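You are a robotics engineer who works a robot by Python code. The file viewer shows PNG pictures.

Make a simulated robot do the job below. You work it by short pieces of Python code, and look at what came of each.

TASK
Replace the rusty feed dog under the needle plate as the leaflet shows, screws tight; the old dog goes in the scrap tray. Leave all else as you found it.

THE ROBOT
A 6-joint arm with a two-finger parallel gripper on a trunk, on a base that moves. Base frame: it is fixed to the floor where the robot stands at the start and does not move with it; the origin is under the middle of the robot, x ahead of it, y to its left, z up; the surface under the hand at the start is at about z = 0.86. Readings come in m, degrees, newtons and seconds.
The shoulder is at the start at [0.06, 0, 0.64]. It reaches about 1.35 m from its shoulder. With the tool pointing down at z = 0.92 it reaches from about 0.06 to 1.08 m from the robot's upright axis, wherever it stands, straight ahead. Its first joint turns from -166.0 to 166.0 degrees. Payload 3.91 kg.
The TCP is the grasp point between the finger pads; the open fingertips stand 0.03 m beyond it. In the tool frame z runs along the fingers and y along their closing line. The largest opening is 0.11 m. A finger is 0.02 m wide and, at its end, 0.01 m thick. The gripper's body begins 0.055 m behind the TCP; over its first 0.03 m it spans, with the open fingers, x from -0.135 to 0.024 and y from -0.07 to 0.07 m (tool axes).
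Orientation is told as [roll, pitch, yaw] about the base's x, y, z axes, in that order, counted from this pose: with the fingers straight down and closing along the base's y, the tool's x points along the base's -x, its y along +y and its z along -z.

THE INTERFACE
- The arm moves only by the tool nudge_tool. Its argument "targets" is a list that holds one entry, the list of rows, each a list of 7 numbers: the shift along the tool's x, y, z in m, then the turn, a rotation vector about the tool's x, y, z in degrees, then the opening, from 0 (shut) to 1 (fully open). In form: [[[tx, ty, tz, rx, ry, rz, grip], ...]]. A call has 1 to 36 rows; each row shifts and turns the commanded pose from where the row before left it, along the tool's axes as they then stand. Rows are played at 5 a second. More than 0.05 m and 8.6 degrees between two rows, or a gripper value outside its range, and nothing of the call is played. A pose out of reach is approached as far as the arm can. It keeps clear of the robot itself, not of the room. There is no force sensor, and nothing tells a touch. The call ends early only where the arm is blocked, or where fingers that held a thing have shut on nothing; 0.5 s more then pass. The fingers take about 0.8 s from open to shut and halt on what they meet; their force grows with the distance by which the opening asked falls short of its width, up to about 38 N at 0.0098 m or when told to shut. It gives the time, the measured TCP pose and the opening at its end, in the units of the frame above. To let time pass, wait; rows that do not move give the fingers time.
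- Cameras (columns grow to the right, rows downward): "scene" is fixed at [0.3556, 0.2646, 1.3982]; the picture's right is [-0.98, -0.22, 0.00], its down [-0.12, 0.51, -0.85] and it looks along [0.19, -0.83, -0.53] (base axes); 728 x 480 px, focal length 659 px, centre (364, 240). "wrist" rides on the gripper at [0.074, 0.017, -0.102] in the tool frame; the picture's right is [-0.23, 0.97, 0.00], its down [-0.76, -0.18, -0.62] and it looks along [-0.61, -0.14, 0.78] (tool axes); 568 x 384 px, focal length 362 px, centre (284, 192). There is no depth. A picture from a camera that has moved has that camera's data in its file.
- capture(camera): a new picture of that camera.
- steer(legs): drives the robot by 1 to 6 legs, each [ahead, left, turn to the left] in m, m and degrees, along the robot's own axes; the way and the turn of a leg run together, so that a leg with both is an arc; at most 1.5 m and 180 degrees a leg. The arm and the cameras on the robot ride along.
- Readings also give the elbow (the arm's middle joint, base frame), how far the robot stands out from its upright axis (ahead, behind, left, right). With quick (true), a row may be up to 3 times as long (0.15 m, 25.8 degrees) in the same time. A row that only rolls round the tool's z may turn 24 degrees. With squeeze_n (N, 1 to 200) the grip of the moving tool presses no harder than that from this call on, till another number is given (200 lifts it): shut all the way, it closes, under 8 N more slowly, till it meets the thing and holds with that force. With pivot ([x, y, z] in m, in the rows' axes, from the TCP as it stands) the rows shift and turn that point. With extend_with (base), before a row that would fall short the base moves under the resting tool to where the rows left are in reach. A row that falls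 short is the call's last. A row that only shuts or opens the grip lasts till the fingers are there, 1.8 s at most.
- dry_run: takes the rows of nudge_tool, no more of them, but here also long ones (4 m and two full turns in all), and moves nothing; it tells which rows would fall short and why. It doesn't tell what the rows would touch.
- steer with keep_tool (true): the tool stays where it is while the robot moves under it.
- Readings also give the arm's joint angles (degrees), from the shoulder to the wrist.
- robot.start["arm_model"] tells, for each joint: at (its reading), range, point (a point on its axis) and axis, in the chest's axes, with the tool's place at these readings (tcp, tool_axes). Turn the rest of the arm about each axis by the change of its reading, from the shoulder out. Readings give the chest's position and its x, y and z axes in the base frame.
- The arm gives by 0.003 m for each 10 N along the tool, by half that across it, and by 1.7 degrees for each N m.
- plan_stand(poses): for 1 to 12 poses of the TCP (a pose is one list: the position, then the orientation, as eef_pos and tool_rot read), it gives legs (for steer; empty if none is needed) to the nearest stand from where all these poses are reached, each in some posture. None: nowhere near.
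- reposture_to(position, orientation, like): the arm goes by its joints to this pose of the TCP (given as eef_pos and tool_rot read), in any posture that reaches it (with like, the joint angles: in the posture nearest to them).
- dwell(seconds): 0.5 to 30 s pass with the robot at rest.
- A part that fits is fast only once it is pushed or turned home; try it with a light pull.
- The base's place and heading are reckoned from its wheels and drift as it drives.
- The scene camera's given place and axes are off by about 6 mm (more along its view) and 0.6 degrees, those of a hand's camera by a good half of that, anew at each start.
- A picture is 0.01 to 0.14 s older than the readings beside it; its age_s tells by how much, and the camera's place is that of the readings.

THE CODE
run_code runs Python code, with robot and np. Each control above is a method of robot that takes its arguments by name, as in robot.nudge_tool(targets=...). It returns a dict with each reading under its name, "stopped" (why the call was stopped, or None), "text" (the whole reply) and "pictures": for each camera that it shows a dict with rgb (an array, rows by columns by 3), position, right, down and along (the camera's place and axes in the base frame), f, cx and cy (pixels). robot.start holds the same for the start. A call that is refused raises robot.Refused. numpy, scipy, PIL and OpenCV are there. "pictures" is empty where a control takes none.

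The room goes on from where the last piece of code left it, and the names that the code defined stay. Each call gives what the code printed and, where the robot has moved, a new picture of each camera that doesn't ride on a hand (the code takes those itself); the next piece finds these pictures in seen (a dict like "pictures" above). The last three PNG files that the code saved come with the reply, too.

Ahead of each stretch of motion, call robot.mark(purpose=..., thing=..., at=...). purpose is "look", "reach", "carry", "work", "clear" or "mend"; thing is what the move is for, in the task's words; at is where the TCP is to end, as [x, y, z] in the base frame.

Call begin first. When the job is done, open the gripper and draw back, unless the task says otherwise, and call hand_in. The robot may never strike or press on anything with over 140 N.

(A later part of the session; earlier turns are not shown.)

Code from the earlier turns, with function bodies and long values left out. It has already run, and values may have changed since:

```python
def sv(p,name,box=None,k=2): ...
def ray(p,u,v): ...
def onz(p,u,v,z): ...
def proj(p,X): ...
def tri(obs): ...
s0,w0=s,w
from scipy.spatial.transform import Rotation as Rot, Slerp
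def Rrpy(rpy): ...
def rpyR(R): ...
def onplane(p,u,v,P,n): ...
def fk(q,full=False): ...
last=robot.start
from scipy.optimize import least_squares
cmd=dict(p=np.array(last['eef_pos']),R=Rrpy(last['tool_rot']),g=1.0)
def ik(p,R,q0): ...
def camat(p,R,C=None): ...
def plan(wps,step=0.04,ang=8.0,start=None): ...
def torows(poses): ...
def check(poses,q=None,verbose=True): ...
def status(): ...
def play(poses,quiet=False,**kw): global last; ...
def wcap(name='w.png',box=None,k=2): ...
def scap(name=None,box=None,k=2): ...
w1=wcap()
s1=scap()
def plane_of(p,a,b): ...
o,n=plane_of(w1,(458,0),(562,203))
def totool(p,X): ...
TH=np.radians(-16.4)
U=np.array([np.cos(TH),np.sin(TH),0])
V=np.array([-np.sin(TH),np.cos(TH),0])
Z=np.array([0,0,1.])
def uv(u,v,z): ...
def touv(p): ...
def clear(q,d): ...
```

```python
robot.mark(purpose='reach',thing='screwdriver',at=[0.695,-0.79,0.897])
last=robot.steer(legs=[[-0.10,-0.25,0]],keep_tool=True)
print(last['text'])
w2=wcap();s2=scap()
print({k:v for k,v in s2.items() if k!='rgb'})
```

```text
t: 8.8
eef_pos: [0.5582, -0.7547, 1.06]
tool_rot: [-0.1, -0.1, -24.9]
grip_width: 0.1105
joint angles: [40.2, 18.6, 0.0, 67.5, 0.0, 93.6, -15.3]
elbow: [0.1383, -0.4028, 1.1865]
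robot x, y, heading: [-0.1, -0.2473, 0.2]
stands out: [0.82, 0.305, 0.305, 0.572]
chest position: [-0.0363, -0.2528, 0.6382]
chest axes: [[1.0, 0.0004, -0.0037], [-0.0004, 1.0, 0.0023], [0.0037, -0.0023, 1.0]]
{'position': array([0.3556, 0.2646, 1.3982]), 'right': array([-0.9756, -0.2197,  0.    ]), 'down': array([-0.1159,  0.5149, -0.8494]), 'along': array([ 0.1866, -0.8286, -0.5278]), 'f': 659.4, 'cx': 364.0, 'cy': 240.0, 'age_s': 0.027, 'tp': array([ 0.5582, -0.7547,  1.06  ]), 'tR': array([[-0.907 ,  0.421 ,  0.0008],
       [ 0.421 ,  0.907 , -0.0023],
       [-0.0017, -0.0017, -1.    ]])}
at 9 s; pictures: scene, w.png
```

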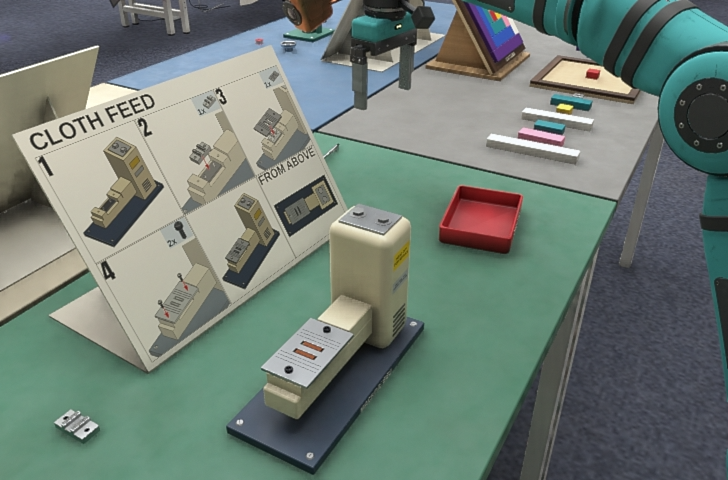

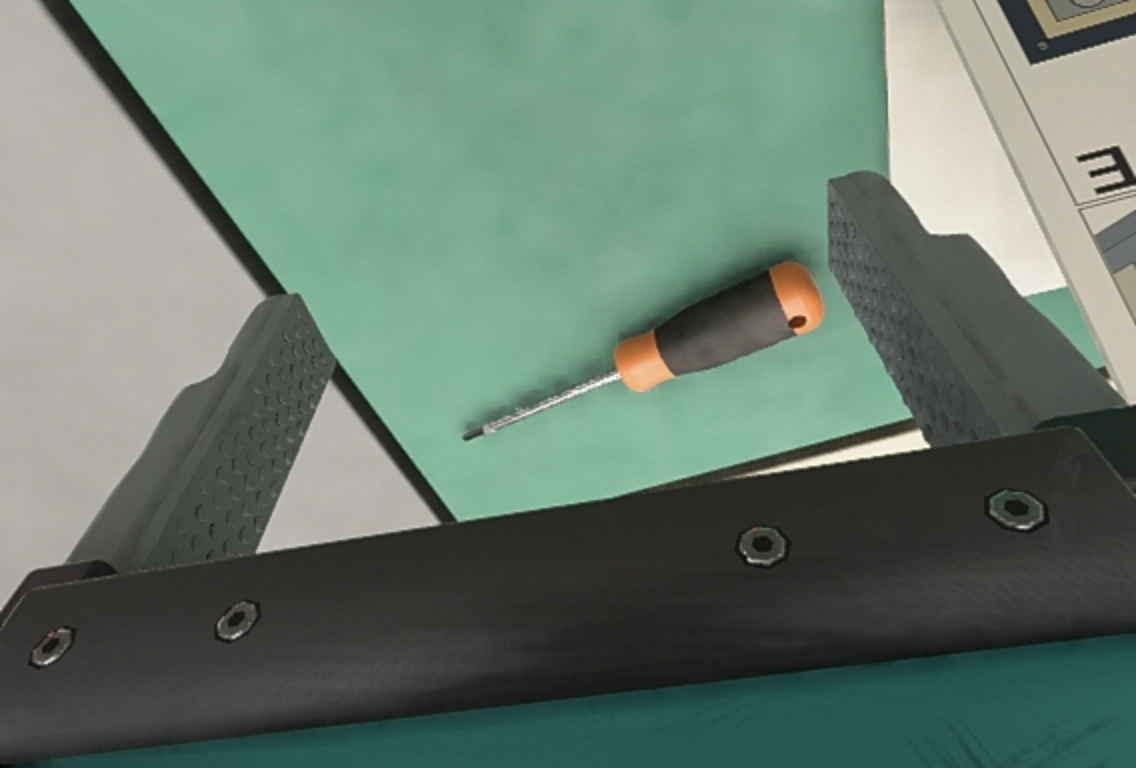

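```python
cmd.update(p=np.array(last['eef_pos']),R=Rrpy(last['tool_rot']))
Rg=Rrpy([0,0,-99.7])
robot.mark(purpose='reach',thing='screwdriver',at=[0.696,-0.784,0.897])
ps=plan([((0.665,-0.815,0.97),Rrpy([0,0,-92]),0.6),((0.694,-0.795,0.945),Rg,0.55)])
check(ps);play(ps)
w3=wcap();s3=scap()
```

```text
n 11 end [37. 33.  0. 57.  0. 89. 63.] min [37. 20.  0. 56. -0. 89. -8.] max [40. 33.  0. 67.  0. 93. 63.]
t 11.8 pos [0.6953, -0.7957, 0.9456] rot [0.0, 0.3, -99.6] w 0.0601 q [36.7, 32.9, 0.0, 57.3, 0.3, 89.7, 63.0] stopped None | err mm [ 1.3 -0.7  0.6] deg [ 0.3 -0.1  0.1]
at 12 s; pictures: scene, w.png
```

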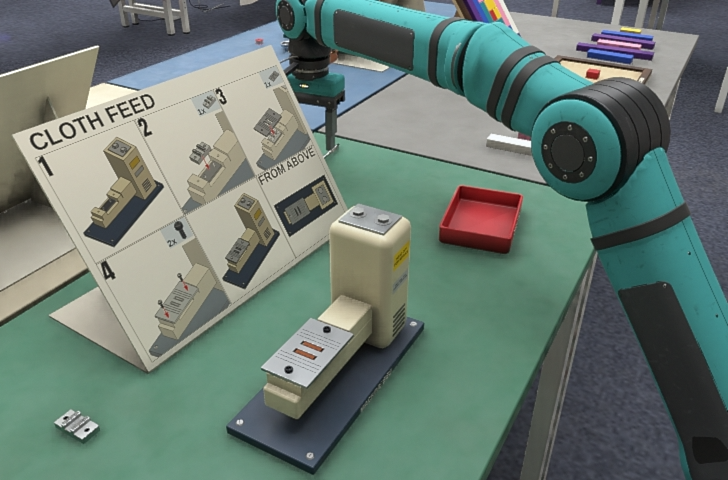

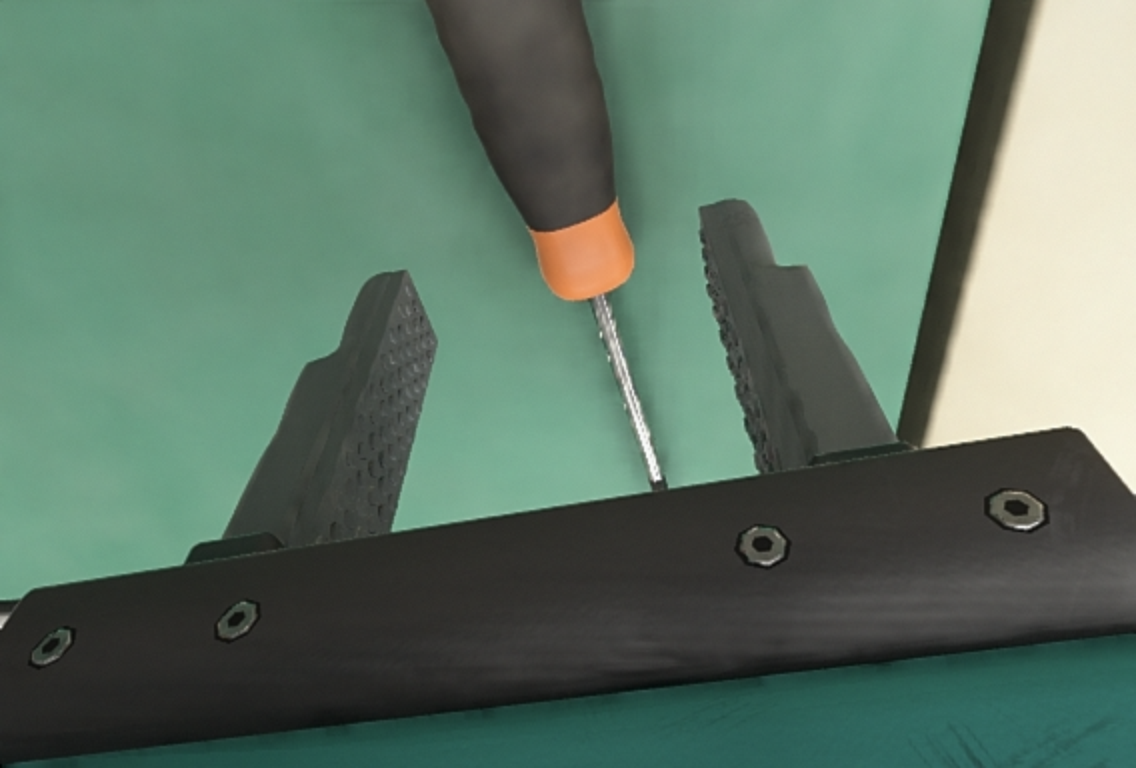

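```python
FING=[((0.01,-0.05525,0.03),(149.5,146.5)),((-0.01,-0.05525,0.03),(168,180.5)),((0.01,0.05525,0.03),(414,90)),((-0.01,0.05525,0.03),(414.5,131)),((0.01,-0.03,0.03),(203,134.5)),((-0.01,-0.03,0.03),(219,171)),((0.01,0.03,0.03),(349.5,104))]
ct=camat(np.zeros(3),np.eye(3))
for X,u in FING: print(X,u,np.round(proj(ct,X)-u,1))
print('shaft end',tri([(w2,242,215.3),(w3,328.7,240)]))
print('collar',tri([(w2,331,176),(w3,286,103)]))
for z in(.873,.876):
  print([totool(w3,onz(w3,*q,z)) for q in [(252,0),(270,56),(287,108),(299,149),(328.7,240)]])
  print(np.linalg.norm(onz(w3,238,64,z)-onz(w3,303,47,z)))
  print('butt',onz(w2,409,145.5,z),totool(w3,onz(w2,409,145.5,z)))
o,n=plane_of(w2,(305,247),(455,209))
print('table far edge',onplane(w3,495,0,o,n),onplane(w3,448,222,o,n))
```

```text
(0.01, -0.05525, 0.03) (149.5, 146.5) [ 3.7 -2.9]
(-0.01, -0.05525, 0.03) (168, 180.5) [4.8 0.3]
(0.01, 0.05525, 0.03) (414, 90) [ 9.4 -4.1]
(-0.01, 0.05525, 0.03) (414.5, 131) [8.6 0.7]
(0.01, -0.03, 0.03) (203, 134.5) [ 6.9 -3. ]
(-0.01, -0.03, 0.03) (219, 171) [ 6.7 -0.5]
(0.01, 0.03, 0.03) (349.5, 104) [ 6.8 -3.8]
shaft end (array([ 0.6814, -0.9114,  0.8662]), [array([ 0.1, -0.1]), array([0.1, 0.1])])
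collar (array([ 0.6942, -0.8025,  0.87  ]), [array([ 0.6, -0.7]), array([0.9, 1.6])])
[array([ 0.0449, -0.0035,  0.0728]), array([ 0.02  , -0.0019,  0.0727]), array([-0.0078,  0.    ,  0.0726]), array([-0.0335,  0.001 ,  0.0724]), array([-0.1095,  0.006 ,  0.072 ])]
0.03203109193436176
butt [ 0.7078 -0.7264  0.873 ] [0.07   0.0007 0.073 ]
[array([ 0.0454, -0.0031,  0.0698]), array([ 0.0209, -0.0016,  0.0697]), array([-0.0064,  0.0003,  0.0696]), array([-0.0317,  0.0013,  0.0694]), array([-0.1064,  0.0062,  0.069 ])]
0.0314813592352594
butt [ 0.7056 -0.7262  0.876 ] [ 0.0699 -0.0015  0.07  ]
table far edge [ 0.8026 -0.7969  0.8581] [ 0.7657 -0.9446  0.8493]
at 12 s; pictures: none, as the robot has not moved
```

```python
# mean nominal mount from all pictures so far
def mount(p): return dict(position=p['tR'].T@(p['position']-p['tp']),**{k:p['tR'].T@p[k] for k in('right','down','along')})
for p in (w0,w1,w2,w3): print(mount(p))
M=np.mean([[mount(p)[k] for k in('position','right','down','along')] for p in (w0,w1,w2,w3)],0)
A0=Rot.from_matrix(M[1:].T).as_matrix();P0=M[0]
def mkC(x):
    A=A0@Rot.from_rotvec(x[3:6]).as_matrix()
    return dict(position=P0+A0@x[:3],right=A[:,0],down=A[:,1],along=A[:,2])
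def f(x):
    c=camat(np.zeros(3),np.eye(3),mkC(x));r=[]
    for X,u in FING:
        X=np.array(X);X[0]=np.sign(X[0])*(0.0095+x[6]);X[1]+=np.sign(X[1])*x[7];X[2]+=x[8]
        r+=list((proj(c,X)-u)/1.0)
    return np.r_[r,x[:3]/0.0025,x[3:6]/np.radians(.3),x[6:9]/[0.001,0.0004,0.001]]
r=least_squares(f,np.zeros(9),x_scale=1e-3);print(r.x*1e3,np.round(r.fun,1));xc=r.x[:6];CAMc=mkC(xc)
def cc(p):
    q=dict(p);q.update(camat(p['tp'],p['tR'],CAMc));return q
a,b=cc(w2),cc(w3)
print('shaft end',tri([(a,242,215.3),(b,328.7,240)]))
o,n=plane_of(a,(242,215.3),(409,145.5))
for q in [(252,0),(270,56),(287,108),(299,149),(328.7,240)]: X=onplane(b,*q,o,n);print(X,totool(b,X))
print('butt',onz(a,409,145.5,.876))
o,n=plane_of(a,(305,247),(455,209))
print('table far edge',onplane(b,495,0,o,n),onplane(b,448,222,o,n))
```

```text
{'position': array([ 0.0739,  0.0162, -0.1018]), 'right': array([-0.2276,  0.9738,  0.0001]), 'down': array([-0.7633, -0.1783, -0.621 ]), 'along': array([-0.6046, -0.1414,  0.7839])}
{'position': array([ 0.0747,  0.0153, -0.1012]), 'right': array([-0.2258,  0.9742, -0.0012]), 'down': array([-0.7624, -0.1776, -0.6224]), 'along': array([-0.6064, -0.1397,  0.7827])}
{'position': array([ 0.0731,  0.016 , -0.1016]), 'right': array([-0.2278,  0.9736, -0.0007]), 'down': array([-0.7619, -0.1787, -0.6227]), 'along': array([-0.6064, -0.1413,  0.7825])}
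{'position': array([ 0.0735,  0.0177, -0.1018]), 'right': array([-0.2291,  0.9734,  0.0009]), 'down': array([-0.7611, -0.1786, -0.6235]), 'along': array([-0.6068, -0.1434,  0.7817])}
[ 2.4814 -0.5366 -2.5114  0.4204  0.8235  1.3527 -0.165   0.2516  0.2612] [-0.7  0.1 -0.7  0.2  0.3 -0.2  0.2  0.6  1.4  0.2  0.4 -0.7 -0.7 -0.2
  1.  -0.2 -1.   0.1  0.2  0.3 -0.2  0.6  0.3]
shaft end (array([ 0.6832, -0.9104,  0.8651]), [array([-0.4,  1. ]), array([-0.9, -1.4])])
[ 0.7019 -0.7488  0.8757] [ 0.047  -0.0013  0.0701]
[ 0.6991 -0.774   0.8738] [0.0217 0.0001 0.0719]
[ 0.6959 -0.8027  0.8714] [-0.0072  0.0018  0.0742]
[ 0.6924 -0.8295  0.8701] [-0.0342  0.0027  0.0754]
[ 0.6829 -0.9138  0.8633] [-0.1189  0.0075  0.0816]
butt [ 0.7062 -0.7222  0.876 ]
table far edge [ 0.8077 -0.7977  0.8531] [ 0.7697 -0.9511  0.8433]
at 12 s; pictures: none, as the robot has not moved
```

```python
Rg=Rrpy([0,0,-97.0]);Pg=np.array([0.6975,-0.777,0.895])
robot.mark(purpose='reach',thing='screwdriver',at=Pg.tolist())
play(plan([(Pg+[-.0005,-.004,0.025],Rg,0.5,0.025),(Pg,Rg,0.48,0.013)]))
w4=wcap('a.png')
play(plan([(None,None,0.0)]))
w5=wcap()
```

```text
t 13.2 pos [0.6976, -0.7752, 0.8953] rot [-0.2, -0.1, -97.0] w 0.052 q [35.5, 31.7, 0.0, 64.6, -0.1, 83.5, 61.6] stopped None | err mm [0.1 1.8 0.3] deg [-0.1  0.2 -0. ]
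t 14.0 pos [0.6971, -0.7755, 0.8953] rot [0.2, 0.0, -96.9] w 0.0325 q [35.6, 31.6, 0.0, 64.9, 0.2, 83.1, 61.4] stopped None | err mm [-0.4  1.5  0.3] deg [-0.  -0.2  0.1]
at 14 s; pictures: scene, a.png, w.png
```

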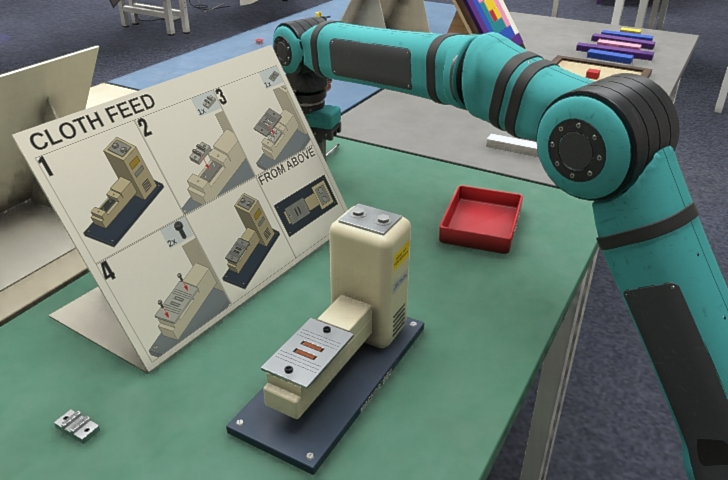

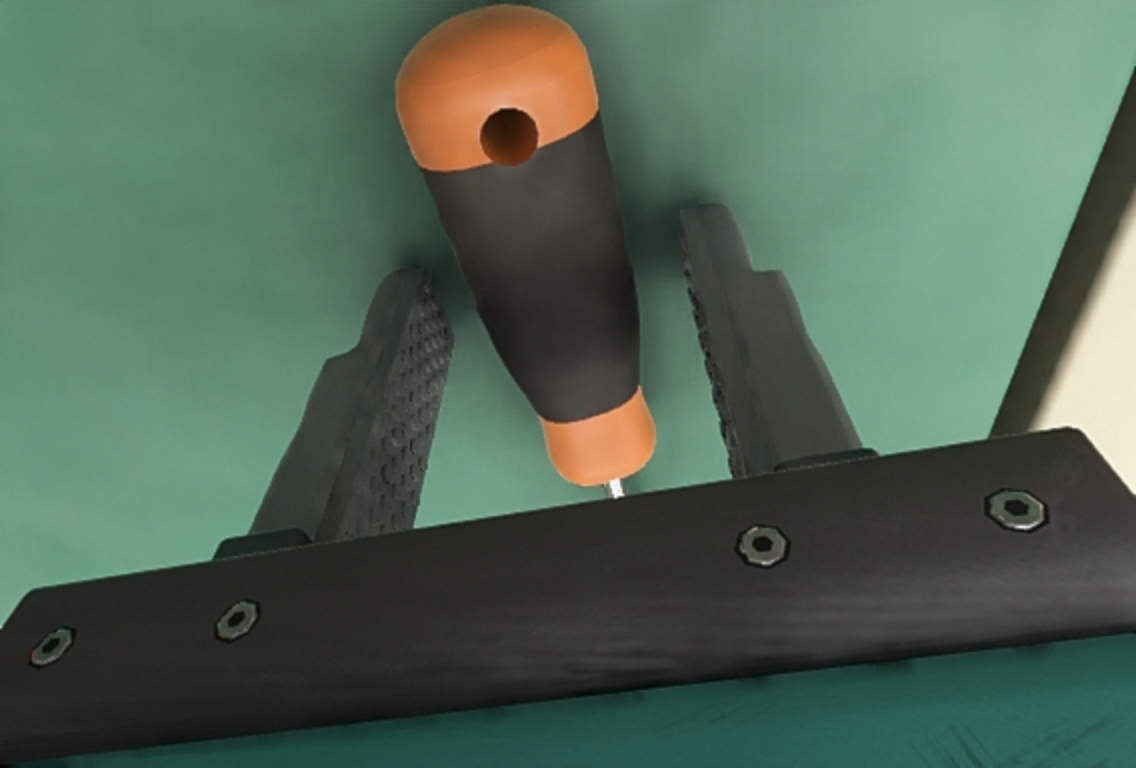

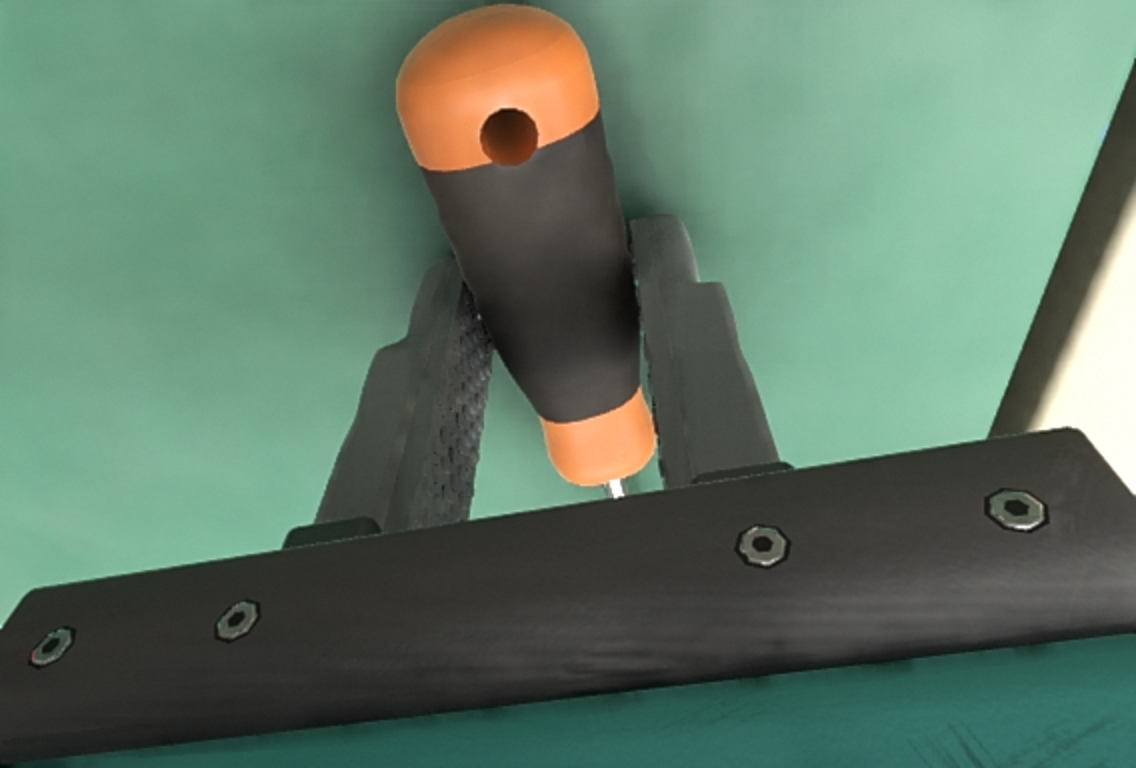

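```python
LOG=[]
_play=play
def play(poses,quiet=False,**kw):
    ok=_play(poses,quiet,**kw)
    LOG.append((cmd['p'].copy(),cmd['R'].copy(),np.array(last['eef_pos']),Rrpy(last['tool_rot']),last['joint angles']))
    return ok
_wcap=wcap
def wcap(name='w.png',box=None,k=2):
    p=_wcap(name,box,k);p['cp']=cmd['p'].copy();p['cR']=cmd['R'].copy();return p
def smooth(poses,n=2):
    P=np.array([cmd['p']]+[p for p,_,_ in poses])
    for _ in range(n): P[1:-1]=(P[:-2]+2*P[1:-1]+P[2:])/4
    return [(P[i+1],R,g) for i,(_,R,g) in enumerate(poses)]
HOME=(Pg.copy(),Rg.copy())
Re=Rrpy([0,0,-16.4])
robot.mark(purpose='carry',thing='screwdriver',at=uv(0.415,0.13,0.895).tolist())
ps=smooth(plan([((0.693,-0.797,0.94),Rg,0,0.018),((0.62,-0.80,0.99),Rrpy([0,0,-90]),0,0.035),(uv(0.52,-0.48,1.11),Rrpy([0,0,-50]),0,0.045),(uv(0.42,-0.25,1.12),Rrpy([0,0,-22]),0,0.045),(uv(0.40,0.04,1.08),Re,0,0.045)]))
check(ps);play(ps)
w6=wcap();s6=scap()
```

```text
n 27 end [-22. -12.   0. 101.  -0.  91.  39.] min [-22. -19.   0.  59.  -0.  85.   5.] max [ 41.  33.   0. 104.   0.  96.  61.]
t 19.9 pos [0.3931, -0.0737, 1.0845] rot [-0.1, 0.0, -16.4] w 0.0325 q [-22.5, -12.2, 0.0, 100.7, -0.1, 91.6, 38.9] stopped None | err mm [-1.9  0.9  4.5] deg [-0.1  0.  -0. ]
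at 20 s; pictures: scene, w.png
```

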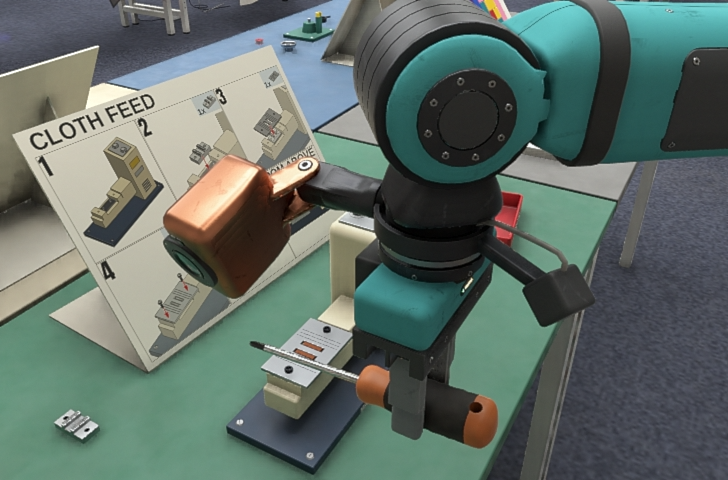

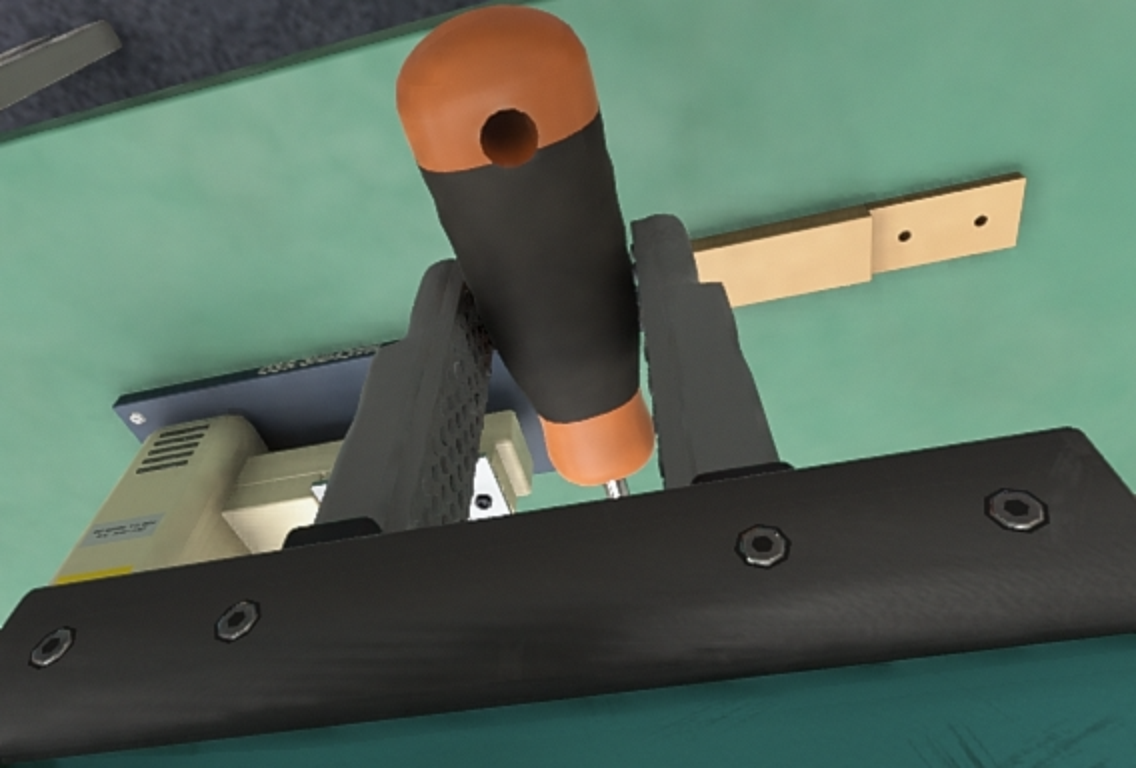

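```python
a=cc(w6)
for nme,(u,v),z in [('edge1',(0,72),.858),('edge2',(205,17),.858),('blockNL',(346,127),.875),('blockNR',(435.5,108.5),.875),('blockFR',(435.5,140.5),.875),('lowNR',(513,89),.868),('lowFR',(508,122.5),.868),('h1',(452.3,118),.868),('h2',(490,110.3),.868),('base',(59.5,198),.858),('base',(195,171),.858),('screw1',(241.7,250.3),.94),('hidden',(320,135),.87)]:
    print(nme,touv(onz(a,u,v,z)))
print(tri([(s0,288.7,369.5),(a,241.7,250.3)]))
print(tri([(s0,413.3,323.7),(a,68.7,209)]))
sv(w6,'a.png',(220,190,330,270),12)
sv(s6,'b.png',(240,320,340,390),12)
```

```text
edge1 [ 0.3807 -0.2227  0.858 ]
edge2 [ 0.3797 -0.022   0.858 ]
blockNL [0.5003 0.0796 0.875 ]
blockNR [0.5001 0.1633 0.875 ]
blockFR [0.5355 0.1642 0.875 ]
lowNR [0.5004 0.2346 0.868 ]
lowFR [0.5356 0.2351 0.868 ]
h1 [0.5181 0.1817 0.868 ]
h2 [0.5179 0.2164 0.868 ]
base [ 0.5263 -0.2602  0.858 ]
base [ 0.5263 -0.0898  0.858 ]
screw1 [ 0.5776 -0.0437  0.94  ]
hidden [0.5062 0.0535 0.87  ]
(array([ 0.5389, -0.202 ,  0.9402]), [array([-0.6, -2.6]), array([ 0.9, -2.6])])
(array([ 0.4362, -0.3661,  0.8873]), [array([-0.4, -2.2]), array([ 1.3, -2.2])])
at 20 s; pictures: a.png, b.png
```

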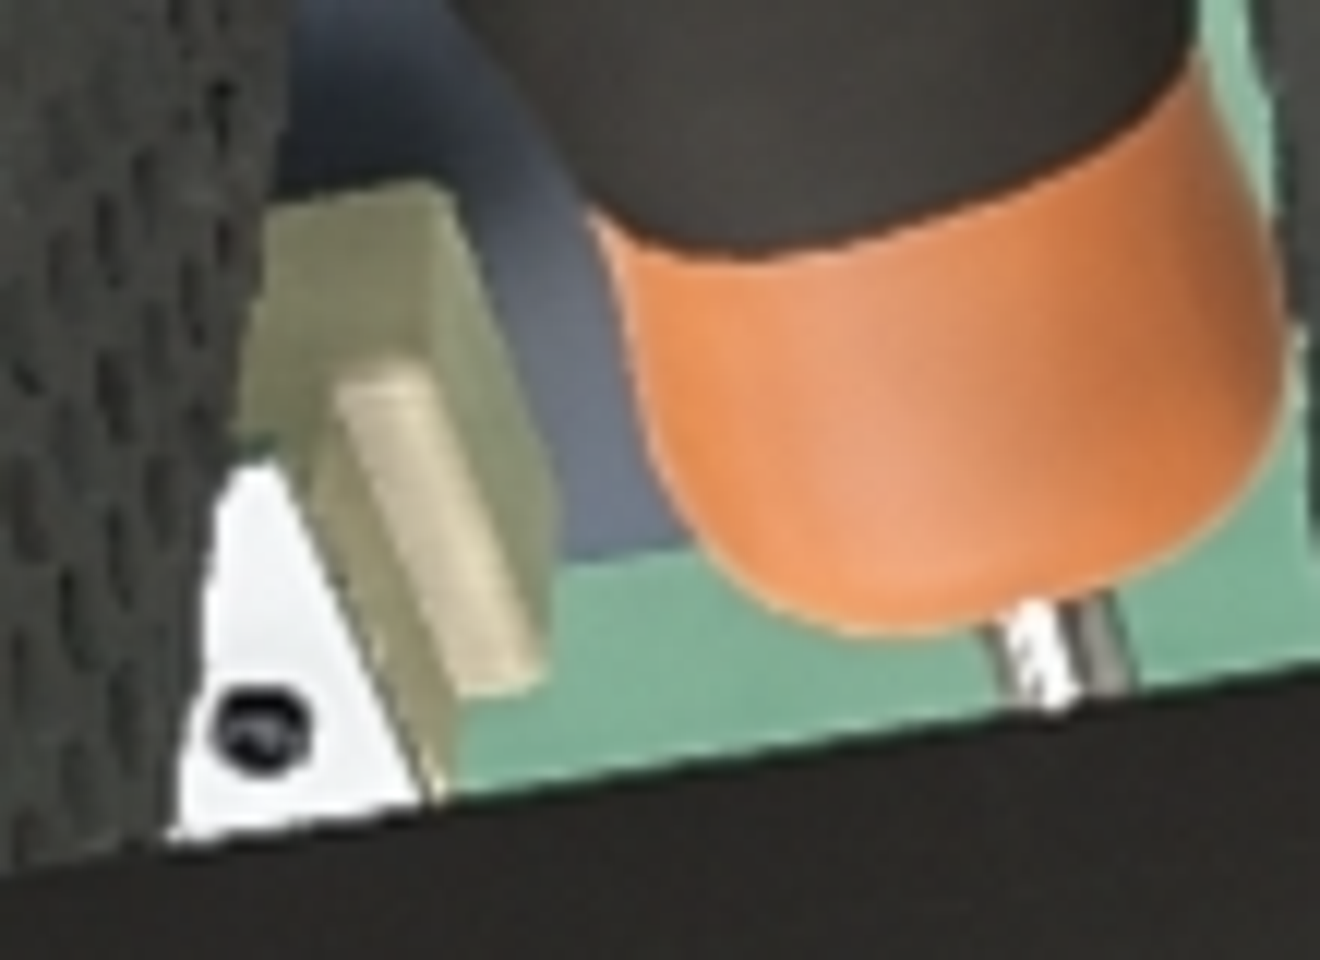

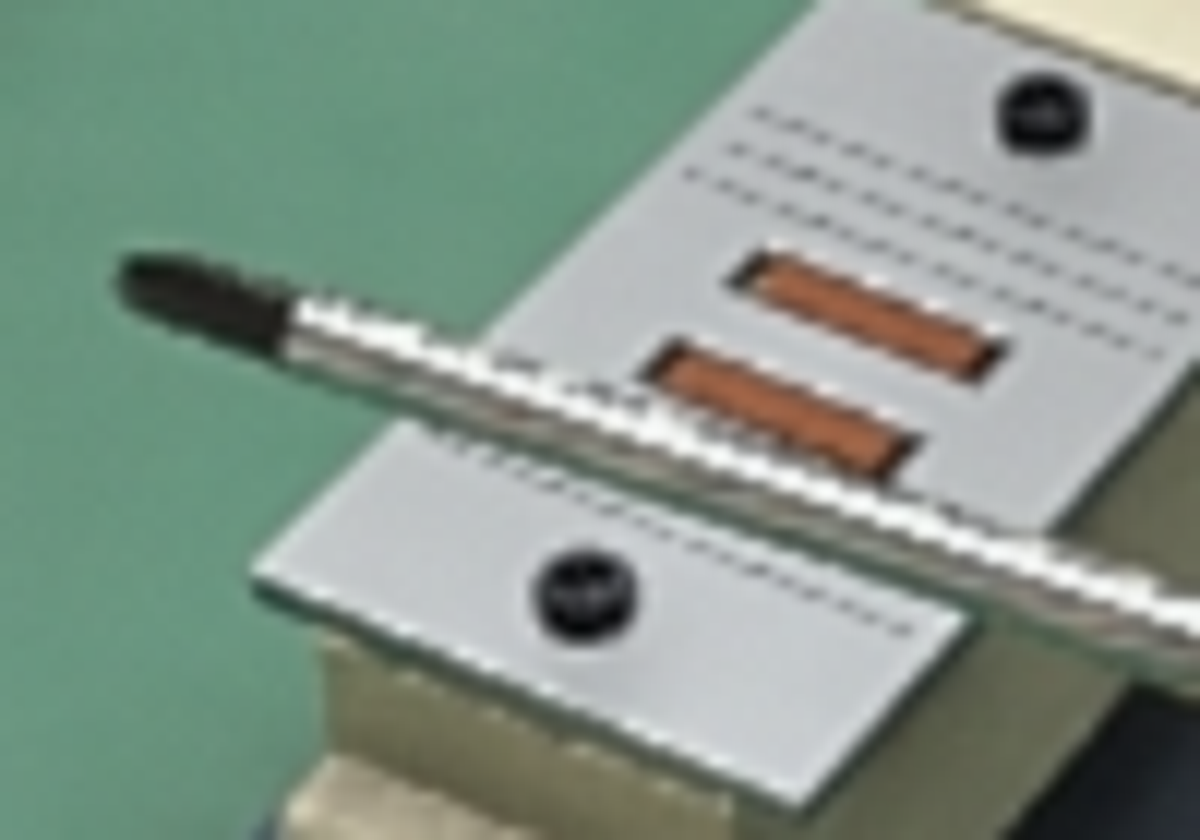

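```python
n=s6['tR'][:,1]
pts=[totool(s6,onplane(s6,*q,s6['tp'],n)) for q in [(249.5,343),(264,347.4),(340,372.2),(373,384.5),(480,422),(496,428)]]
for p in pts: print(p)
robot.mark(purpose='carry',thing='screwdriver',at=uv(0.424,0.295,0.895).tolist())
ps=smooth(plan([(uv(0.415,0.24,1.02),Re,0,0.045),(uv(0.424,0.295,0.97),Re,0,0.03)]))
check(ps);play(ps)
w7=wcap();print(touv(np.array(last['eef_pos'])))
```

```text
[-0.1498 -0.      0.0404]
[-0.1351  0.      0.0388]
[-0.0639 -0.      0.0331]
[-0.0357 -0.      0.0324]
[0.047 0.    0.028]
[0.0584 0.     0.0278]
n 8 end [-38.   8.   0.  92.   0.  80.  54.] min [-38.  -9.   0.  92.   0.  80.  42.] max [-25.   8.   0. 100.   0.  89.  54.]
t 22.7 pos [0.4895, 0.1631, 0.9715] rot [-0.2, -0.1, -16.4] w 0.0325 q [-38.2, 7.2, 0.0, 92.0, -0.2, 80.7, 54.7] stopped None | err mm [-0.5 -0.2  1.5] deg [-0.2 -0.  -0. ]
[0.4235 0.2947 0.9715]
at 23 s; pictures: scene, w.png
```

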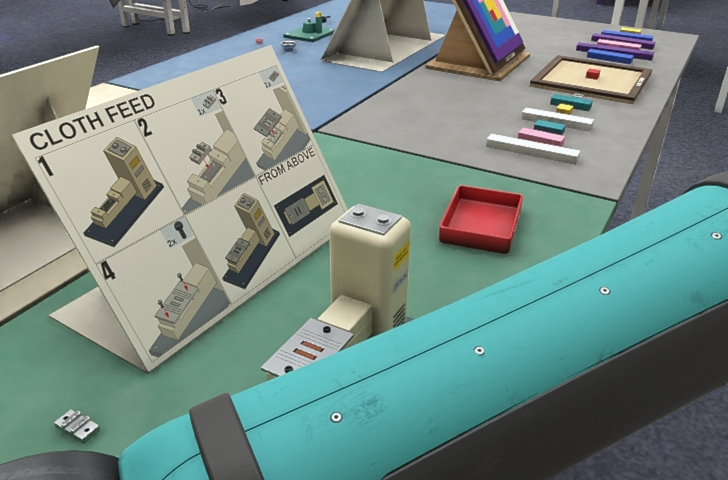

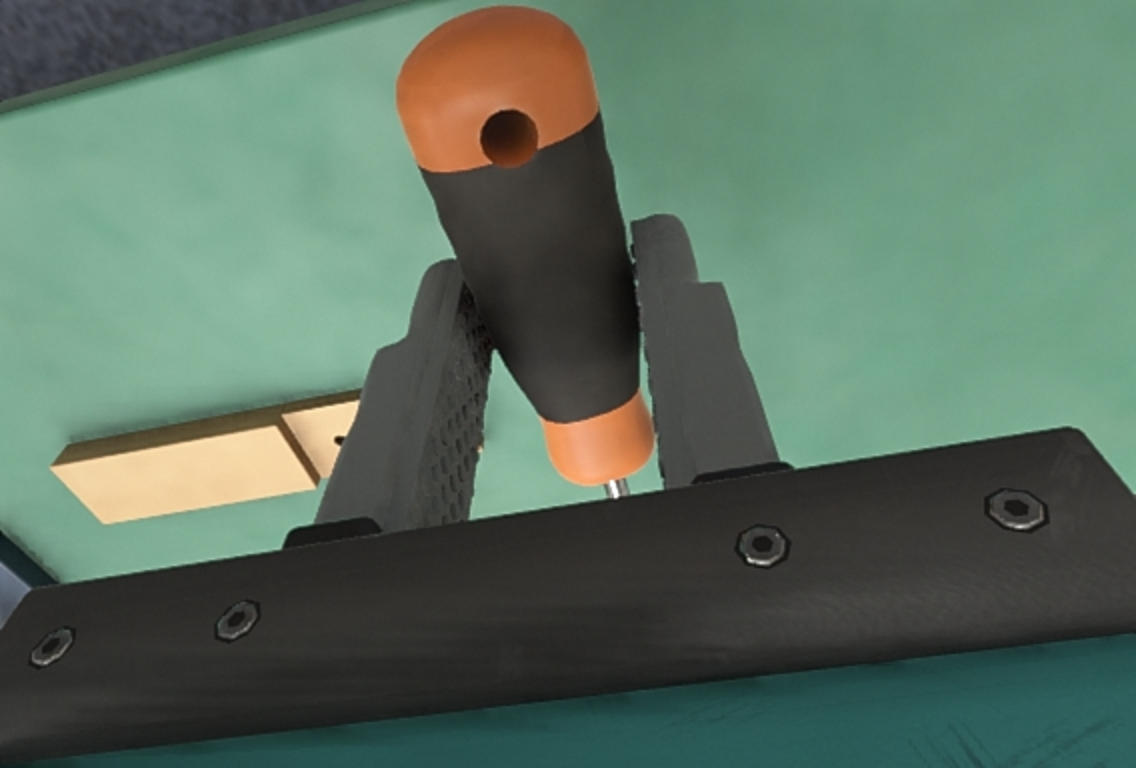

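```python
a,b=cc(w6),cc(w7)
for nme,p,q in [('blockNR',(435.5,108.5),(137.5,212)),('blockFR',(435.5,140.5),(157.5,244)),('h1',(452.3,118),(171.5,219.8))]:
    X,r=tri([(a,*p),(b,*q)]);print(nme,touv(X),r)
for q,z in [((0,51),.858),((0,57),.858),((186,0),.858),((212,0),.858),((34.5,222.5),.858),((25.5,232.7),.875),((52,262),.875)]: print(q,touv(onz(b,*q,z)))
sv(w7,'a.png',(0,0,120,80),10)
sv(s0,'b.png',(500,160,660,320),7)
sv(w7,'c.png',(0,170,200,300),7)
```

```text
blockNR [0.5015 0.1644 0.8706] [array([-0.3, -1. ]), array([0.5, 1.2])]
blockFR [0.5362 0.1647 0.8721] [array([-0.4, -1. ]), array([0.5, 1.3])]
h1 [0.5191 0.1826 0.865 ] [array([-0.2, -0.7]), array([0.3, 0.9])]
(0, 51) [0.376  0.1368 0.858 ]
(0, 57) [0.379  0.1344 0.858 ]
(186, 0) [0.3757 0.2533 0.858 ]
(212, 0) [0.3789 0.2669 0.858 ]
(34.5, 222.5) [0.5011 0.0673 0.858 ]
(25.5, 232.7) [0.497  0.0729 0.875 ]
(52, 262) [0.5321 0.0716 0.875 ]
at 23 s; pictures: a.png, b.png, c.png
```

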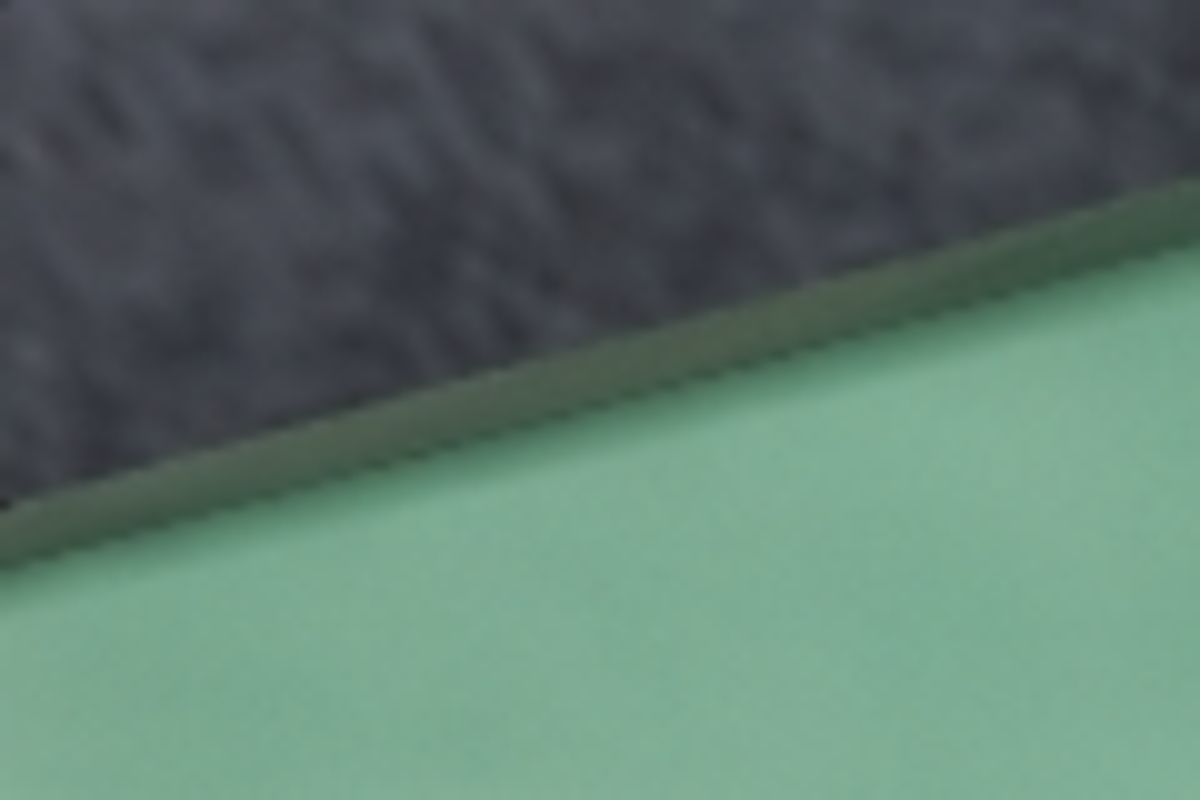

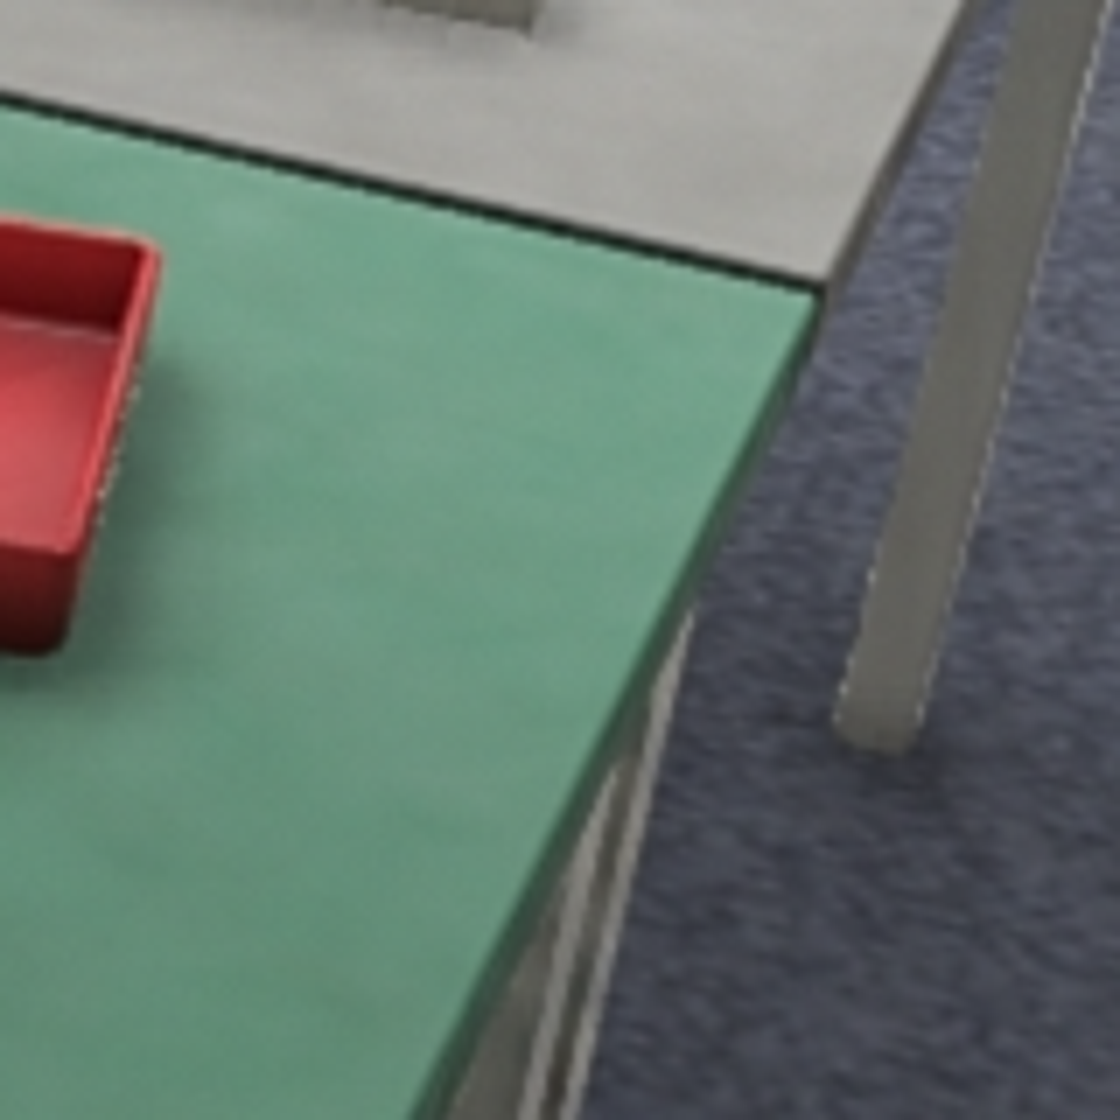

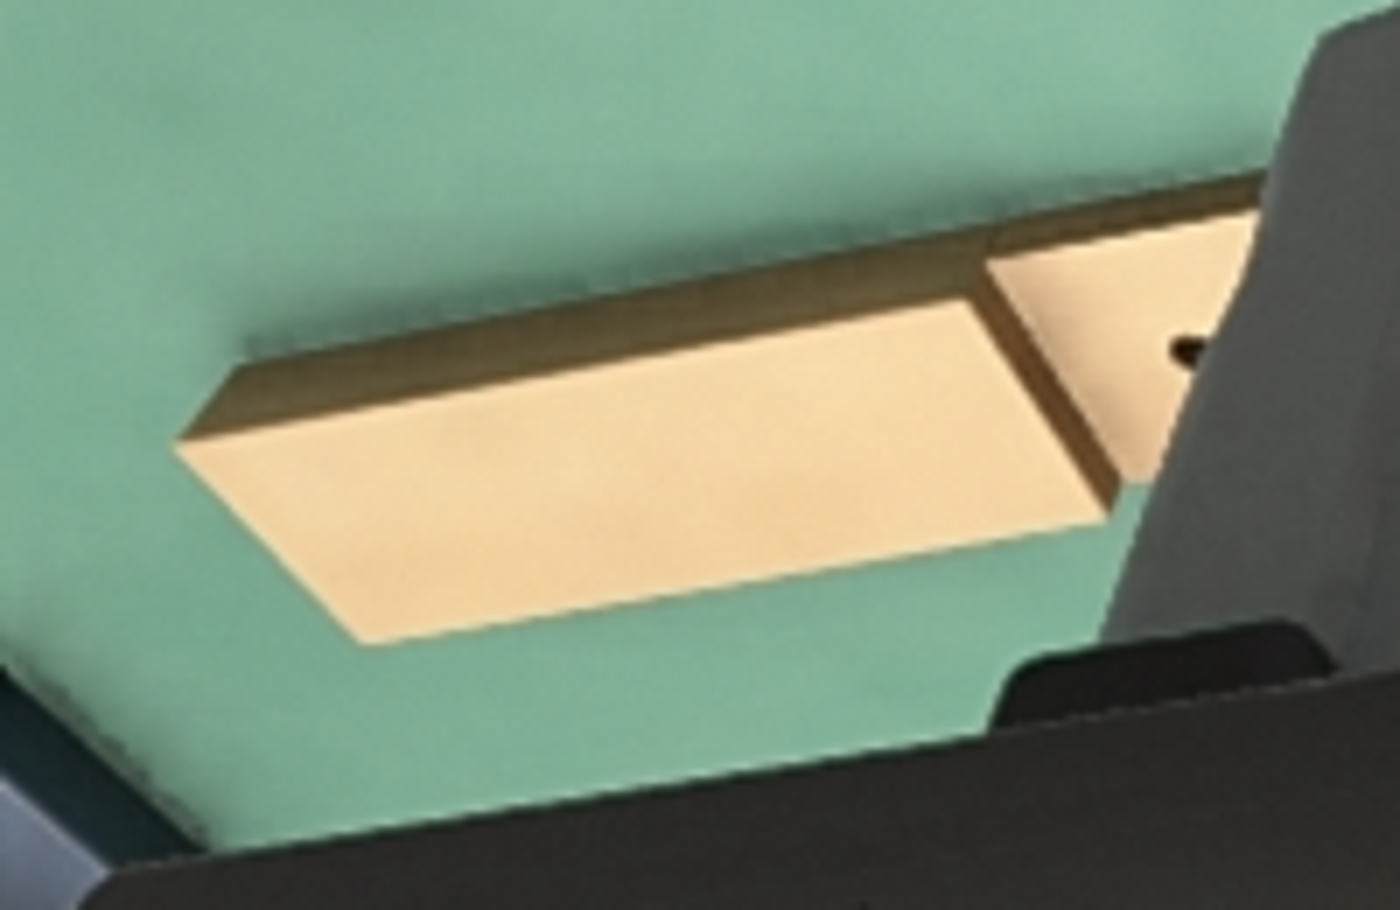

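```python
VL=0.295;dz=-0.0015
def swing(g,th1=86.2,n=11):
    out=[]
    for th in np.linspace(0,th1,n+1):
        t=np.radians(th);f=th/th1
        out.append((uv(0.424-0.012*f,VL,0.8653+0.03*np.cos(t)+0.01*np.sin(t)-0.0027*f+dz),Rrpy([0,-th,-16.4]),g))
    return out
ps=plan([(uv(0.424,VL,0.91),Re,0,0.03),(uv(0.424,VL,0.8953+dz),Re,0,0.008)])
Q=check(ps+swing(0.42)[1:]);print(np.round(Q[-11:]),clear(Q[-1],0))
print(robot.dry_run(targets=[torows(ps+swing(0.42)[1:])])['text'])
robot.mark(purpose='carry',thing='screwdriver',at=ps[-1][0].tolist())
play(ps);w8=wcap()
```

```text
n 16 end [-56.   8.   0. 124. -99.  74. 133.] min [-56.   3.   0.  95. -99.  56.  54.] max [-38.   8.   0. 124.   0.  77. 133.]
[[-40.   7.   0. 101.  -7.  68.  59.]
 [-42.   6.   0. 103. -15.  64.  64.]
 [-44.   4.   0. 105. -23.  60.  71.]
 [-46.   4.   0. 108. -33.  57.  78.]
 [-48.   3.   0. 110. -43.  56.  87.]
 [-50.   3.   0. 113. -54.  56.  95.]
 [-52.   3.   0. 115. -65.  57. 104.]
 [-53.   4.   0. 118. -75.  60. 113.]
 [-54.   5.   0. 120. -84.  64. 120.]
 [-55.   7.   0. 122. -92.  68. 127.]
 [-56.   8.   0. 124. -99.  74. 133.]] 0.164
every row is in reach
t 24.0 pos [0.4897, 0.163, 0.8963] rot [-0.3, 0.0, -16.4] w 0.0325 q [-38.2, 8.4, 0.0, 98.6, -0.2, 73.0, 54.7] stopped None | err mm [-0.3 -0.3  2.5] deg [-0.3  0.1  0. ]
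at 24 s; pictures: scene, w.png
```

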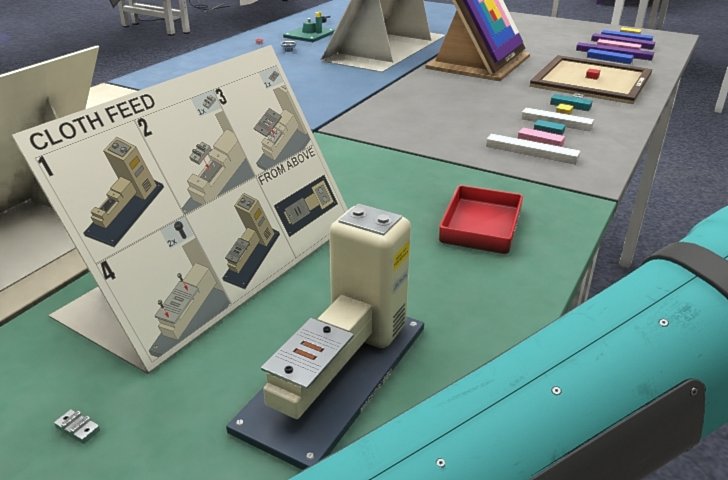

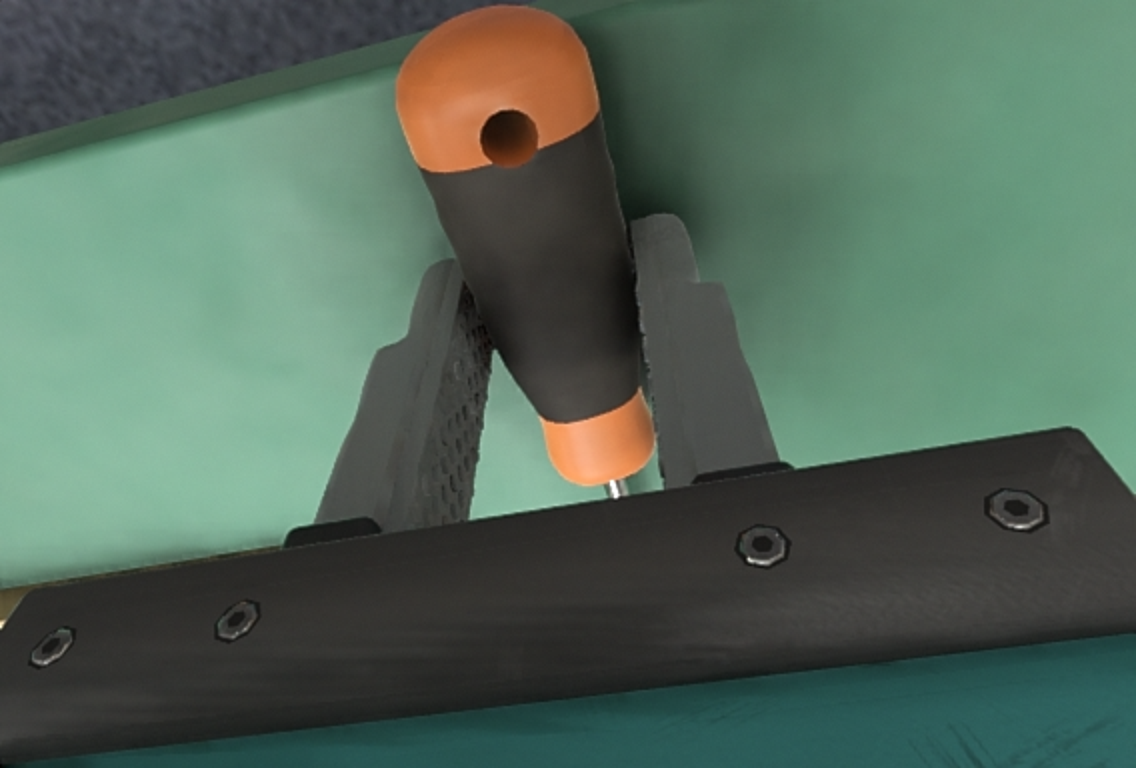

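```python
sw=swing(0.42)
robot.mark(purpose='reach',thing='screwdriver',at=sw[-1][0].tolist())
play(plan([(None,None,0.42)]));w9=wcap('a.png')
play(sw[1:]);w10=wcap();print(touv(np.array(last['eef_pos'])))
```

```text
t 24.6 pos [0.4898, 0.1634, 0.896] rot [0.1, 0.1, -16.3] w 0.0466 q [-38.0, 8.4, 0.0, 98.6, 0.2, 72.9, 54.4] stopped None | err mm [-0.2  0.1  2.2] deg [0.1 0.1 0.1]
t 27.4 pos [0.4791, 0.1665, 0.8752] rot [2.3, -86.1, -18.4] w 0.0466 q [-55.9, 8.2, 0.0, 123.4, -99.3, 74.2, 132.7] stopped None | err mm [ 0.6 -0.2  2.1] deg [0.2 0.  0.3]
[0.4126 0.295  0.8752]
at 27 s; pictures: scene, a.png, w.png
```

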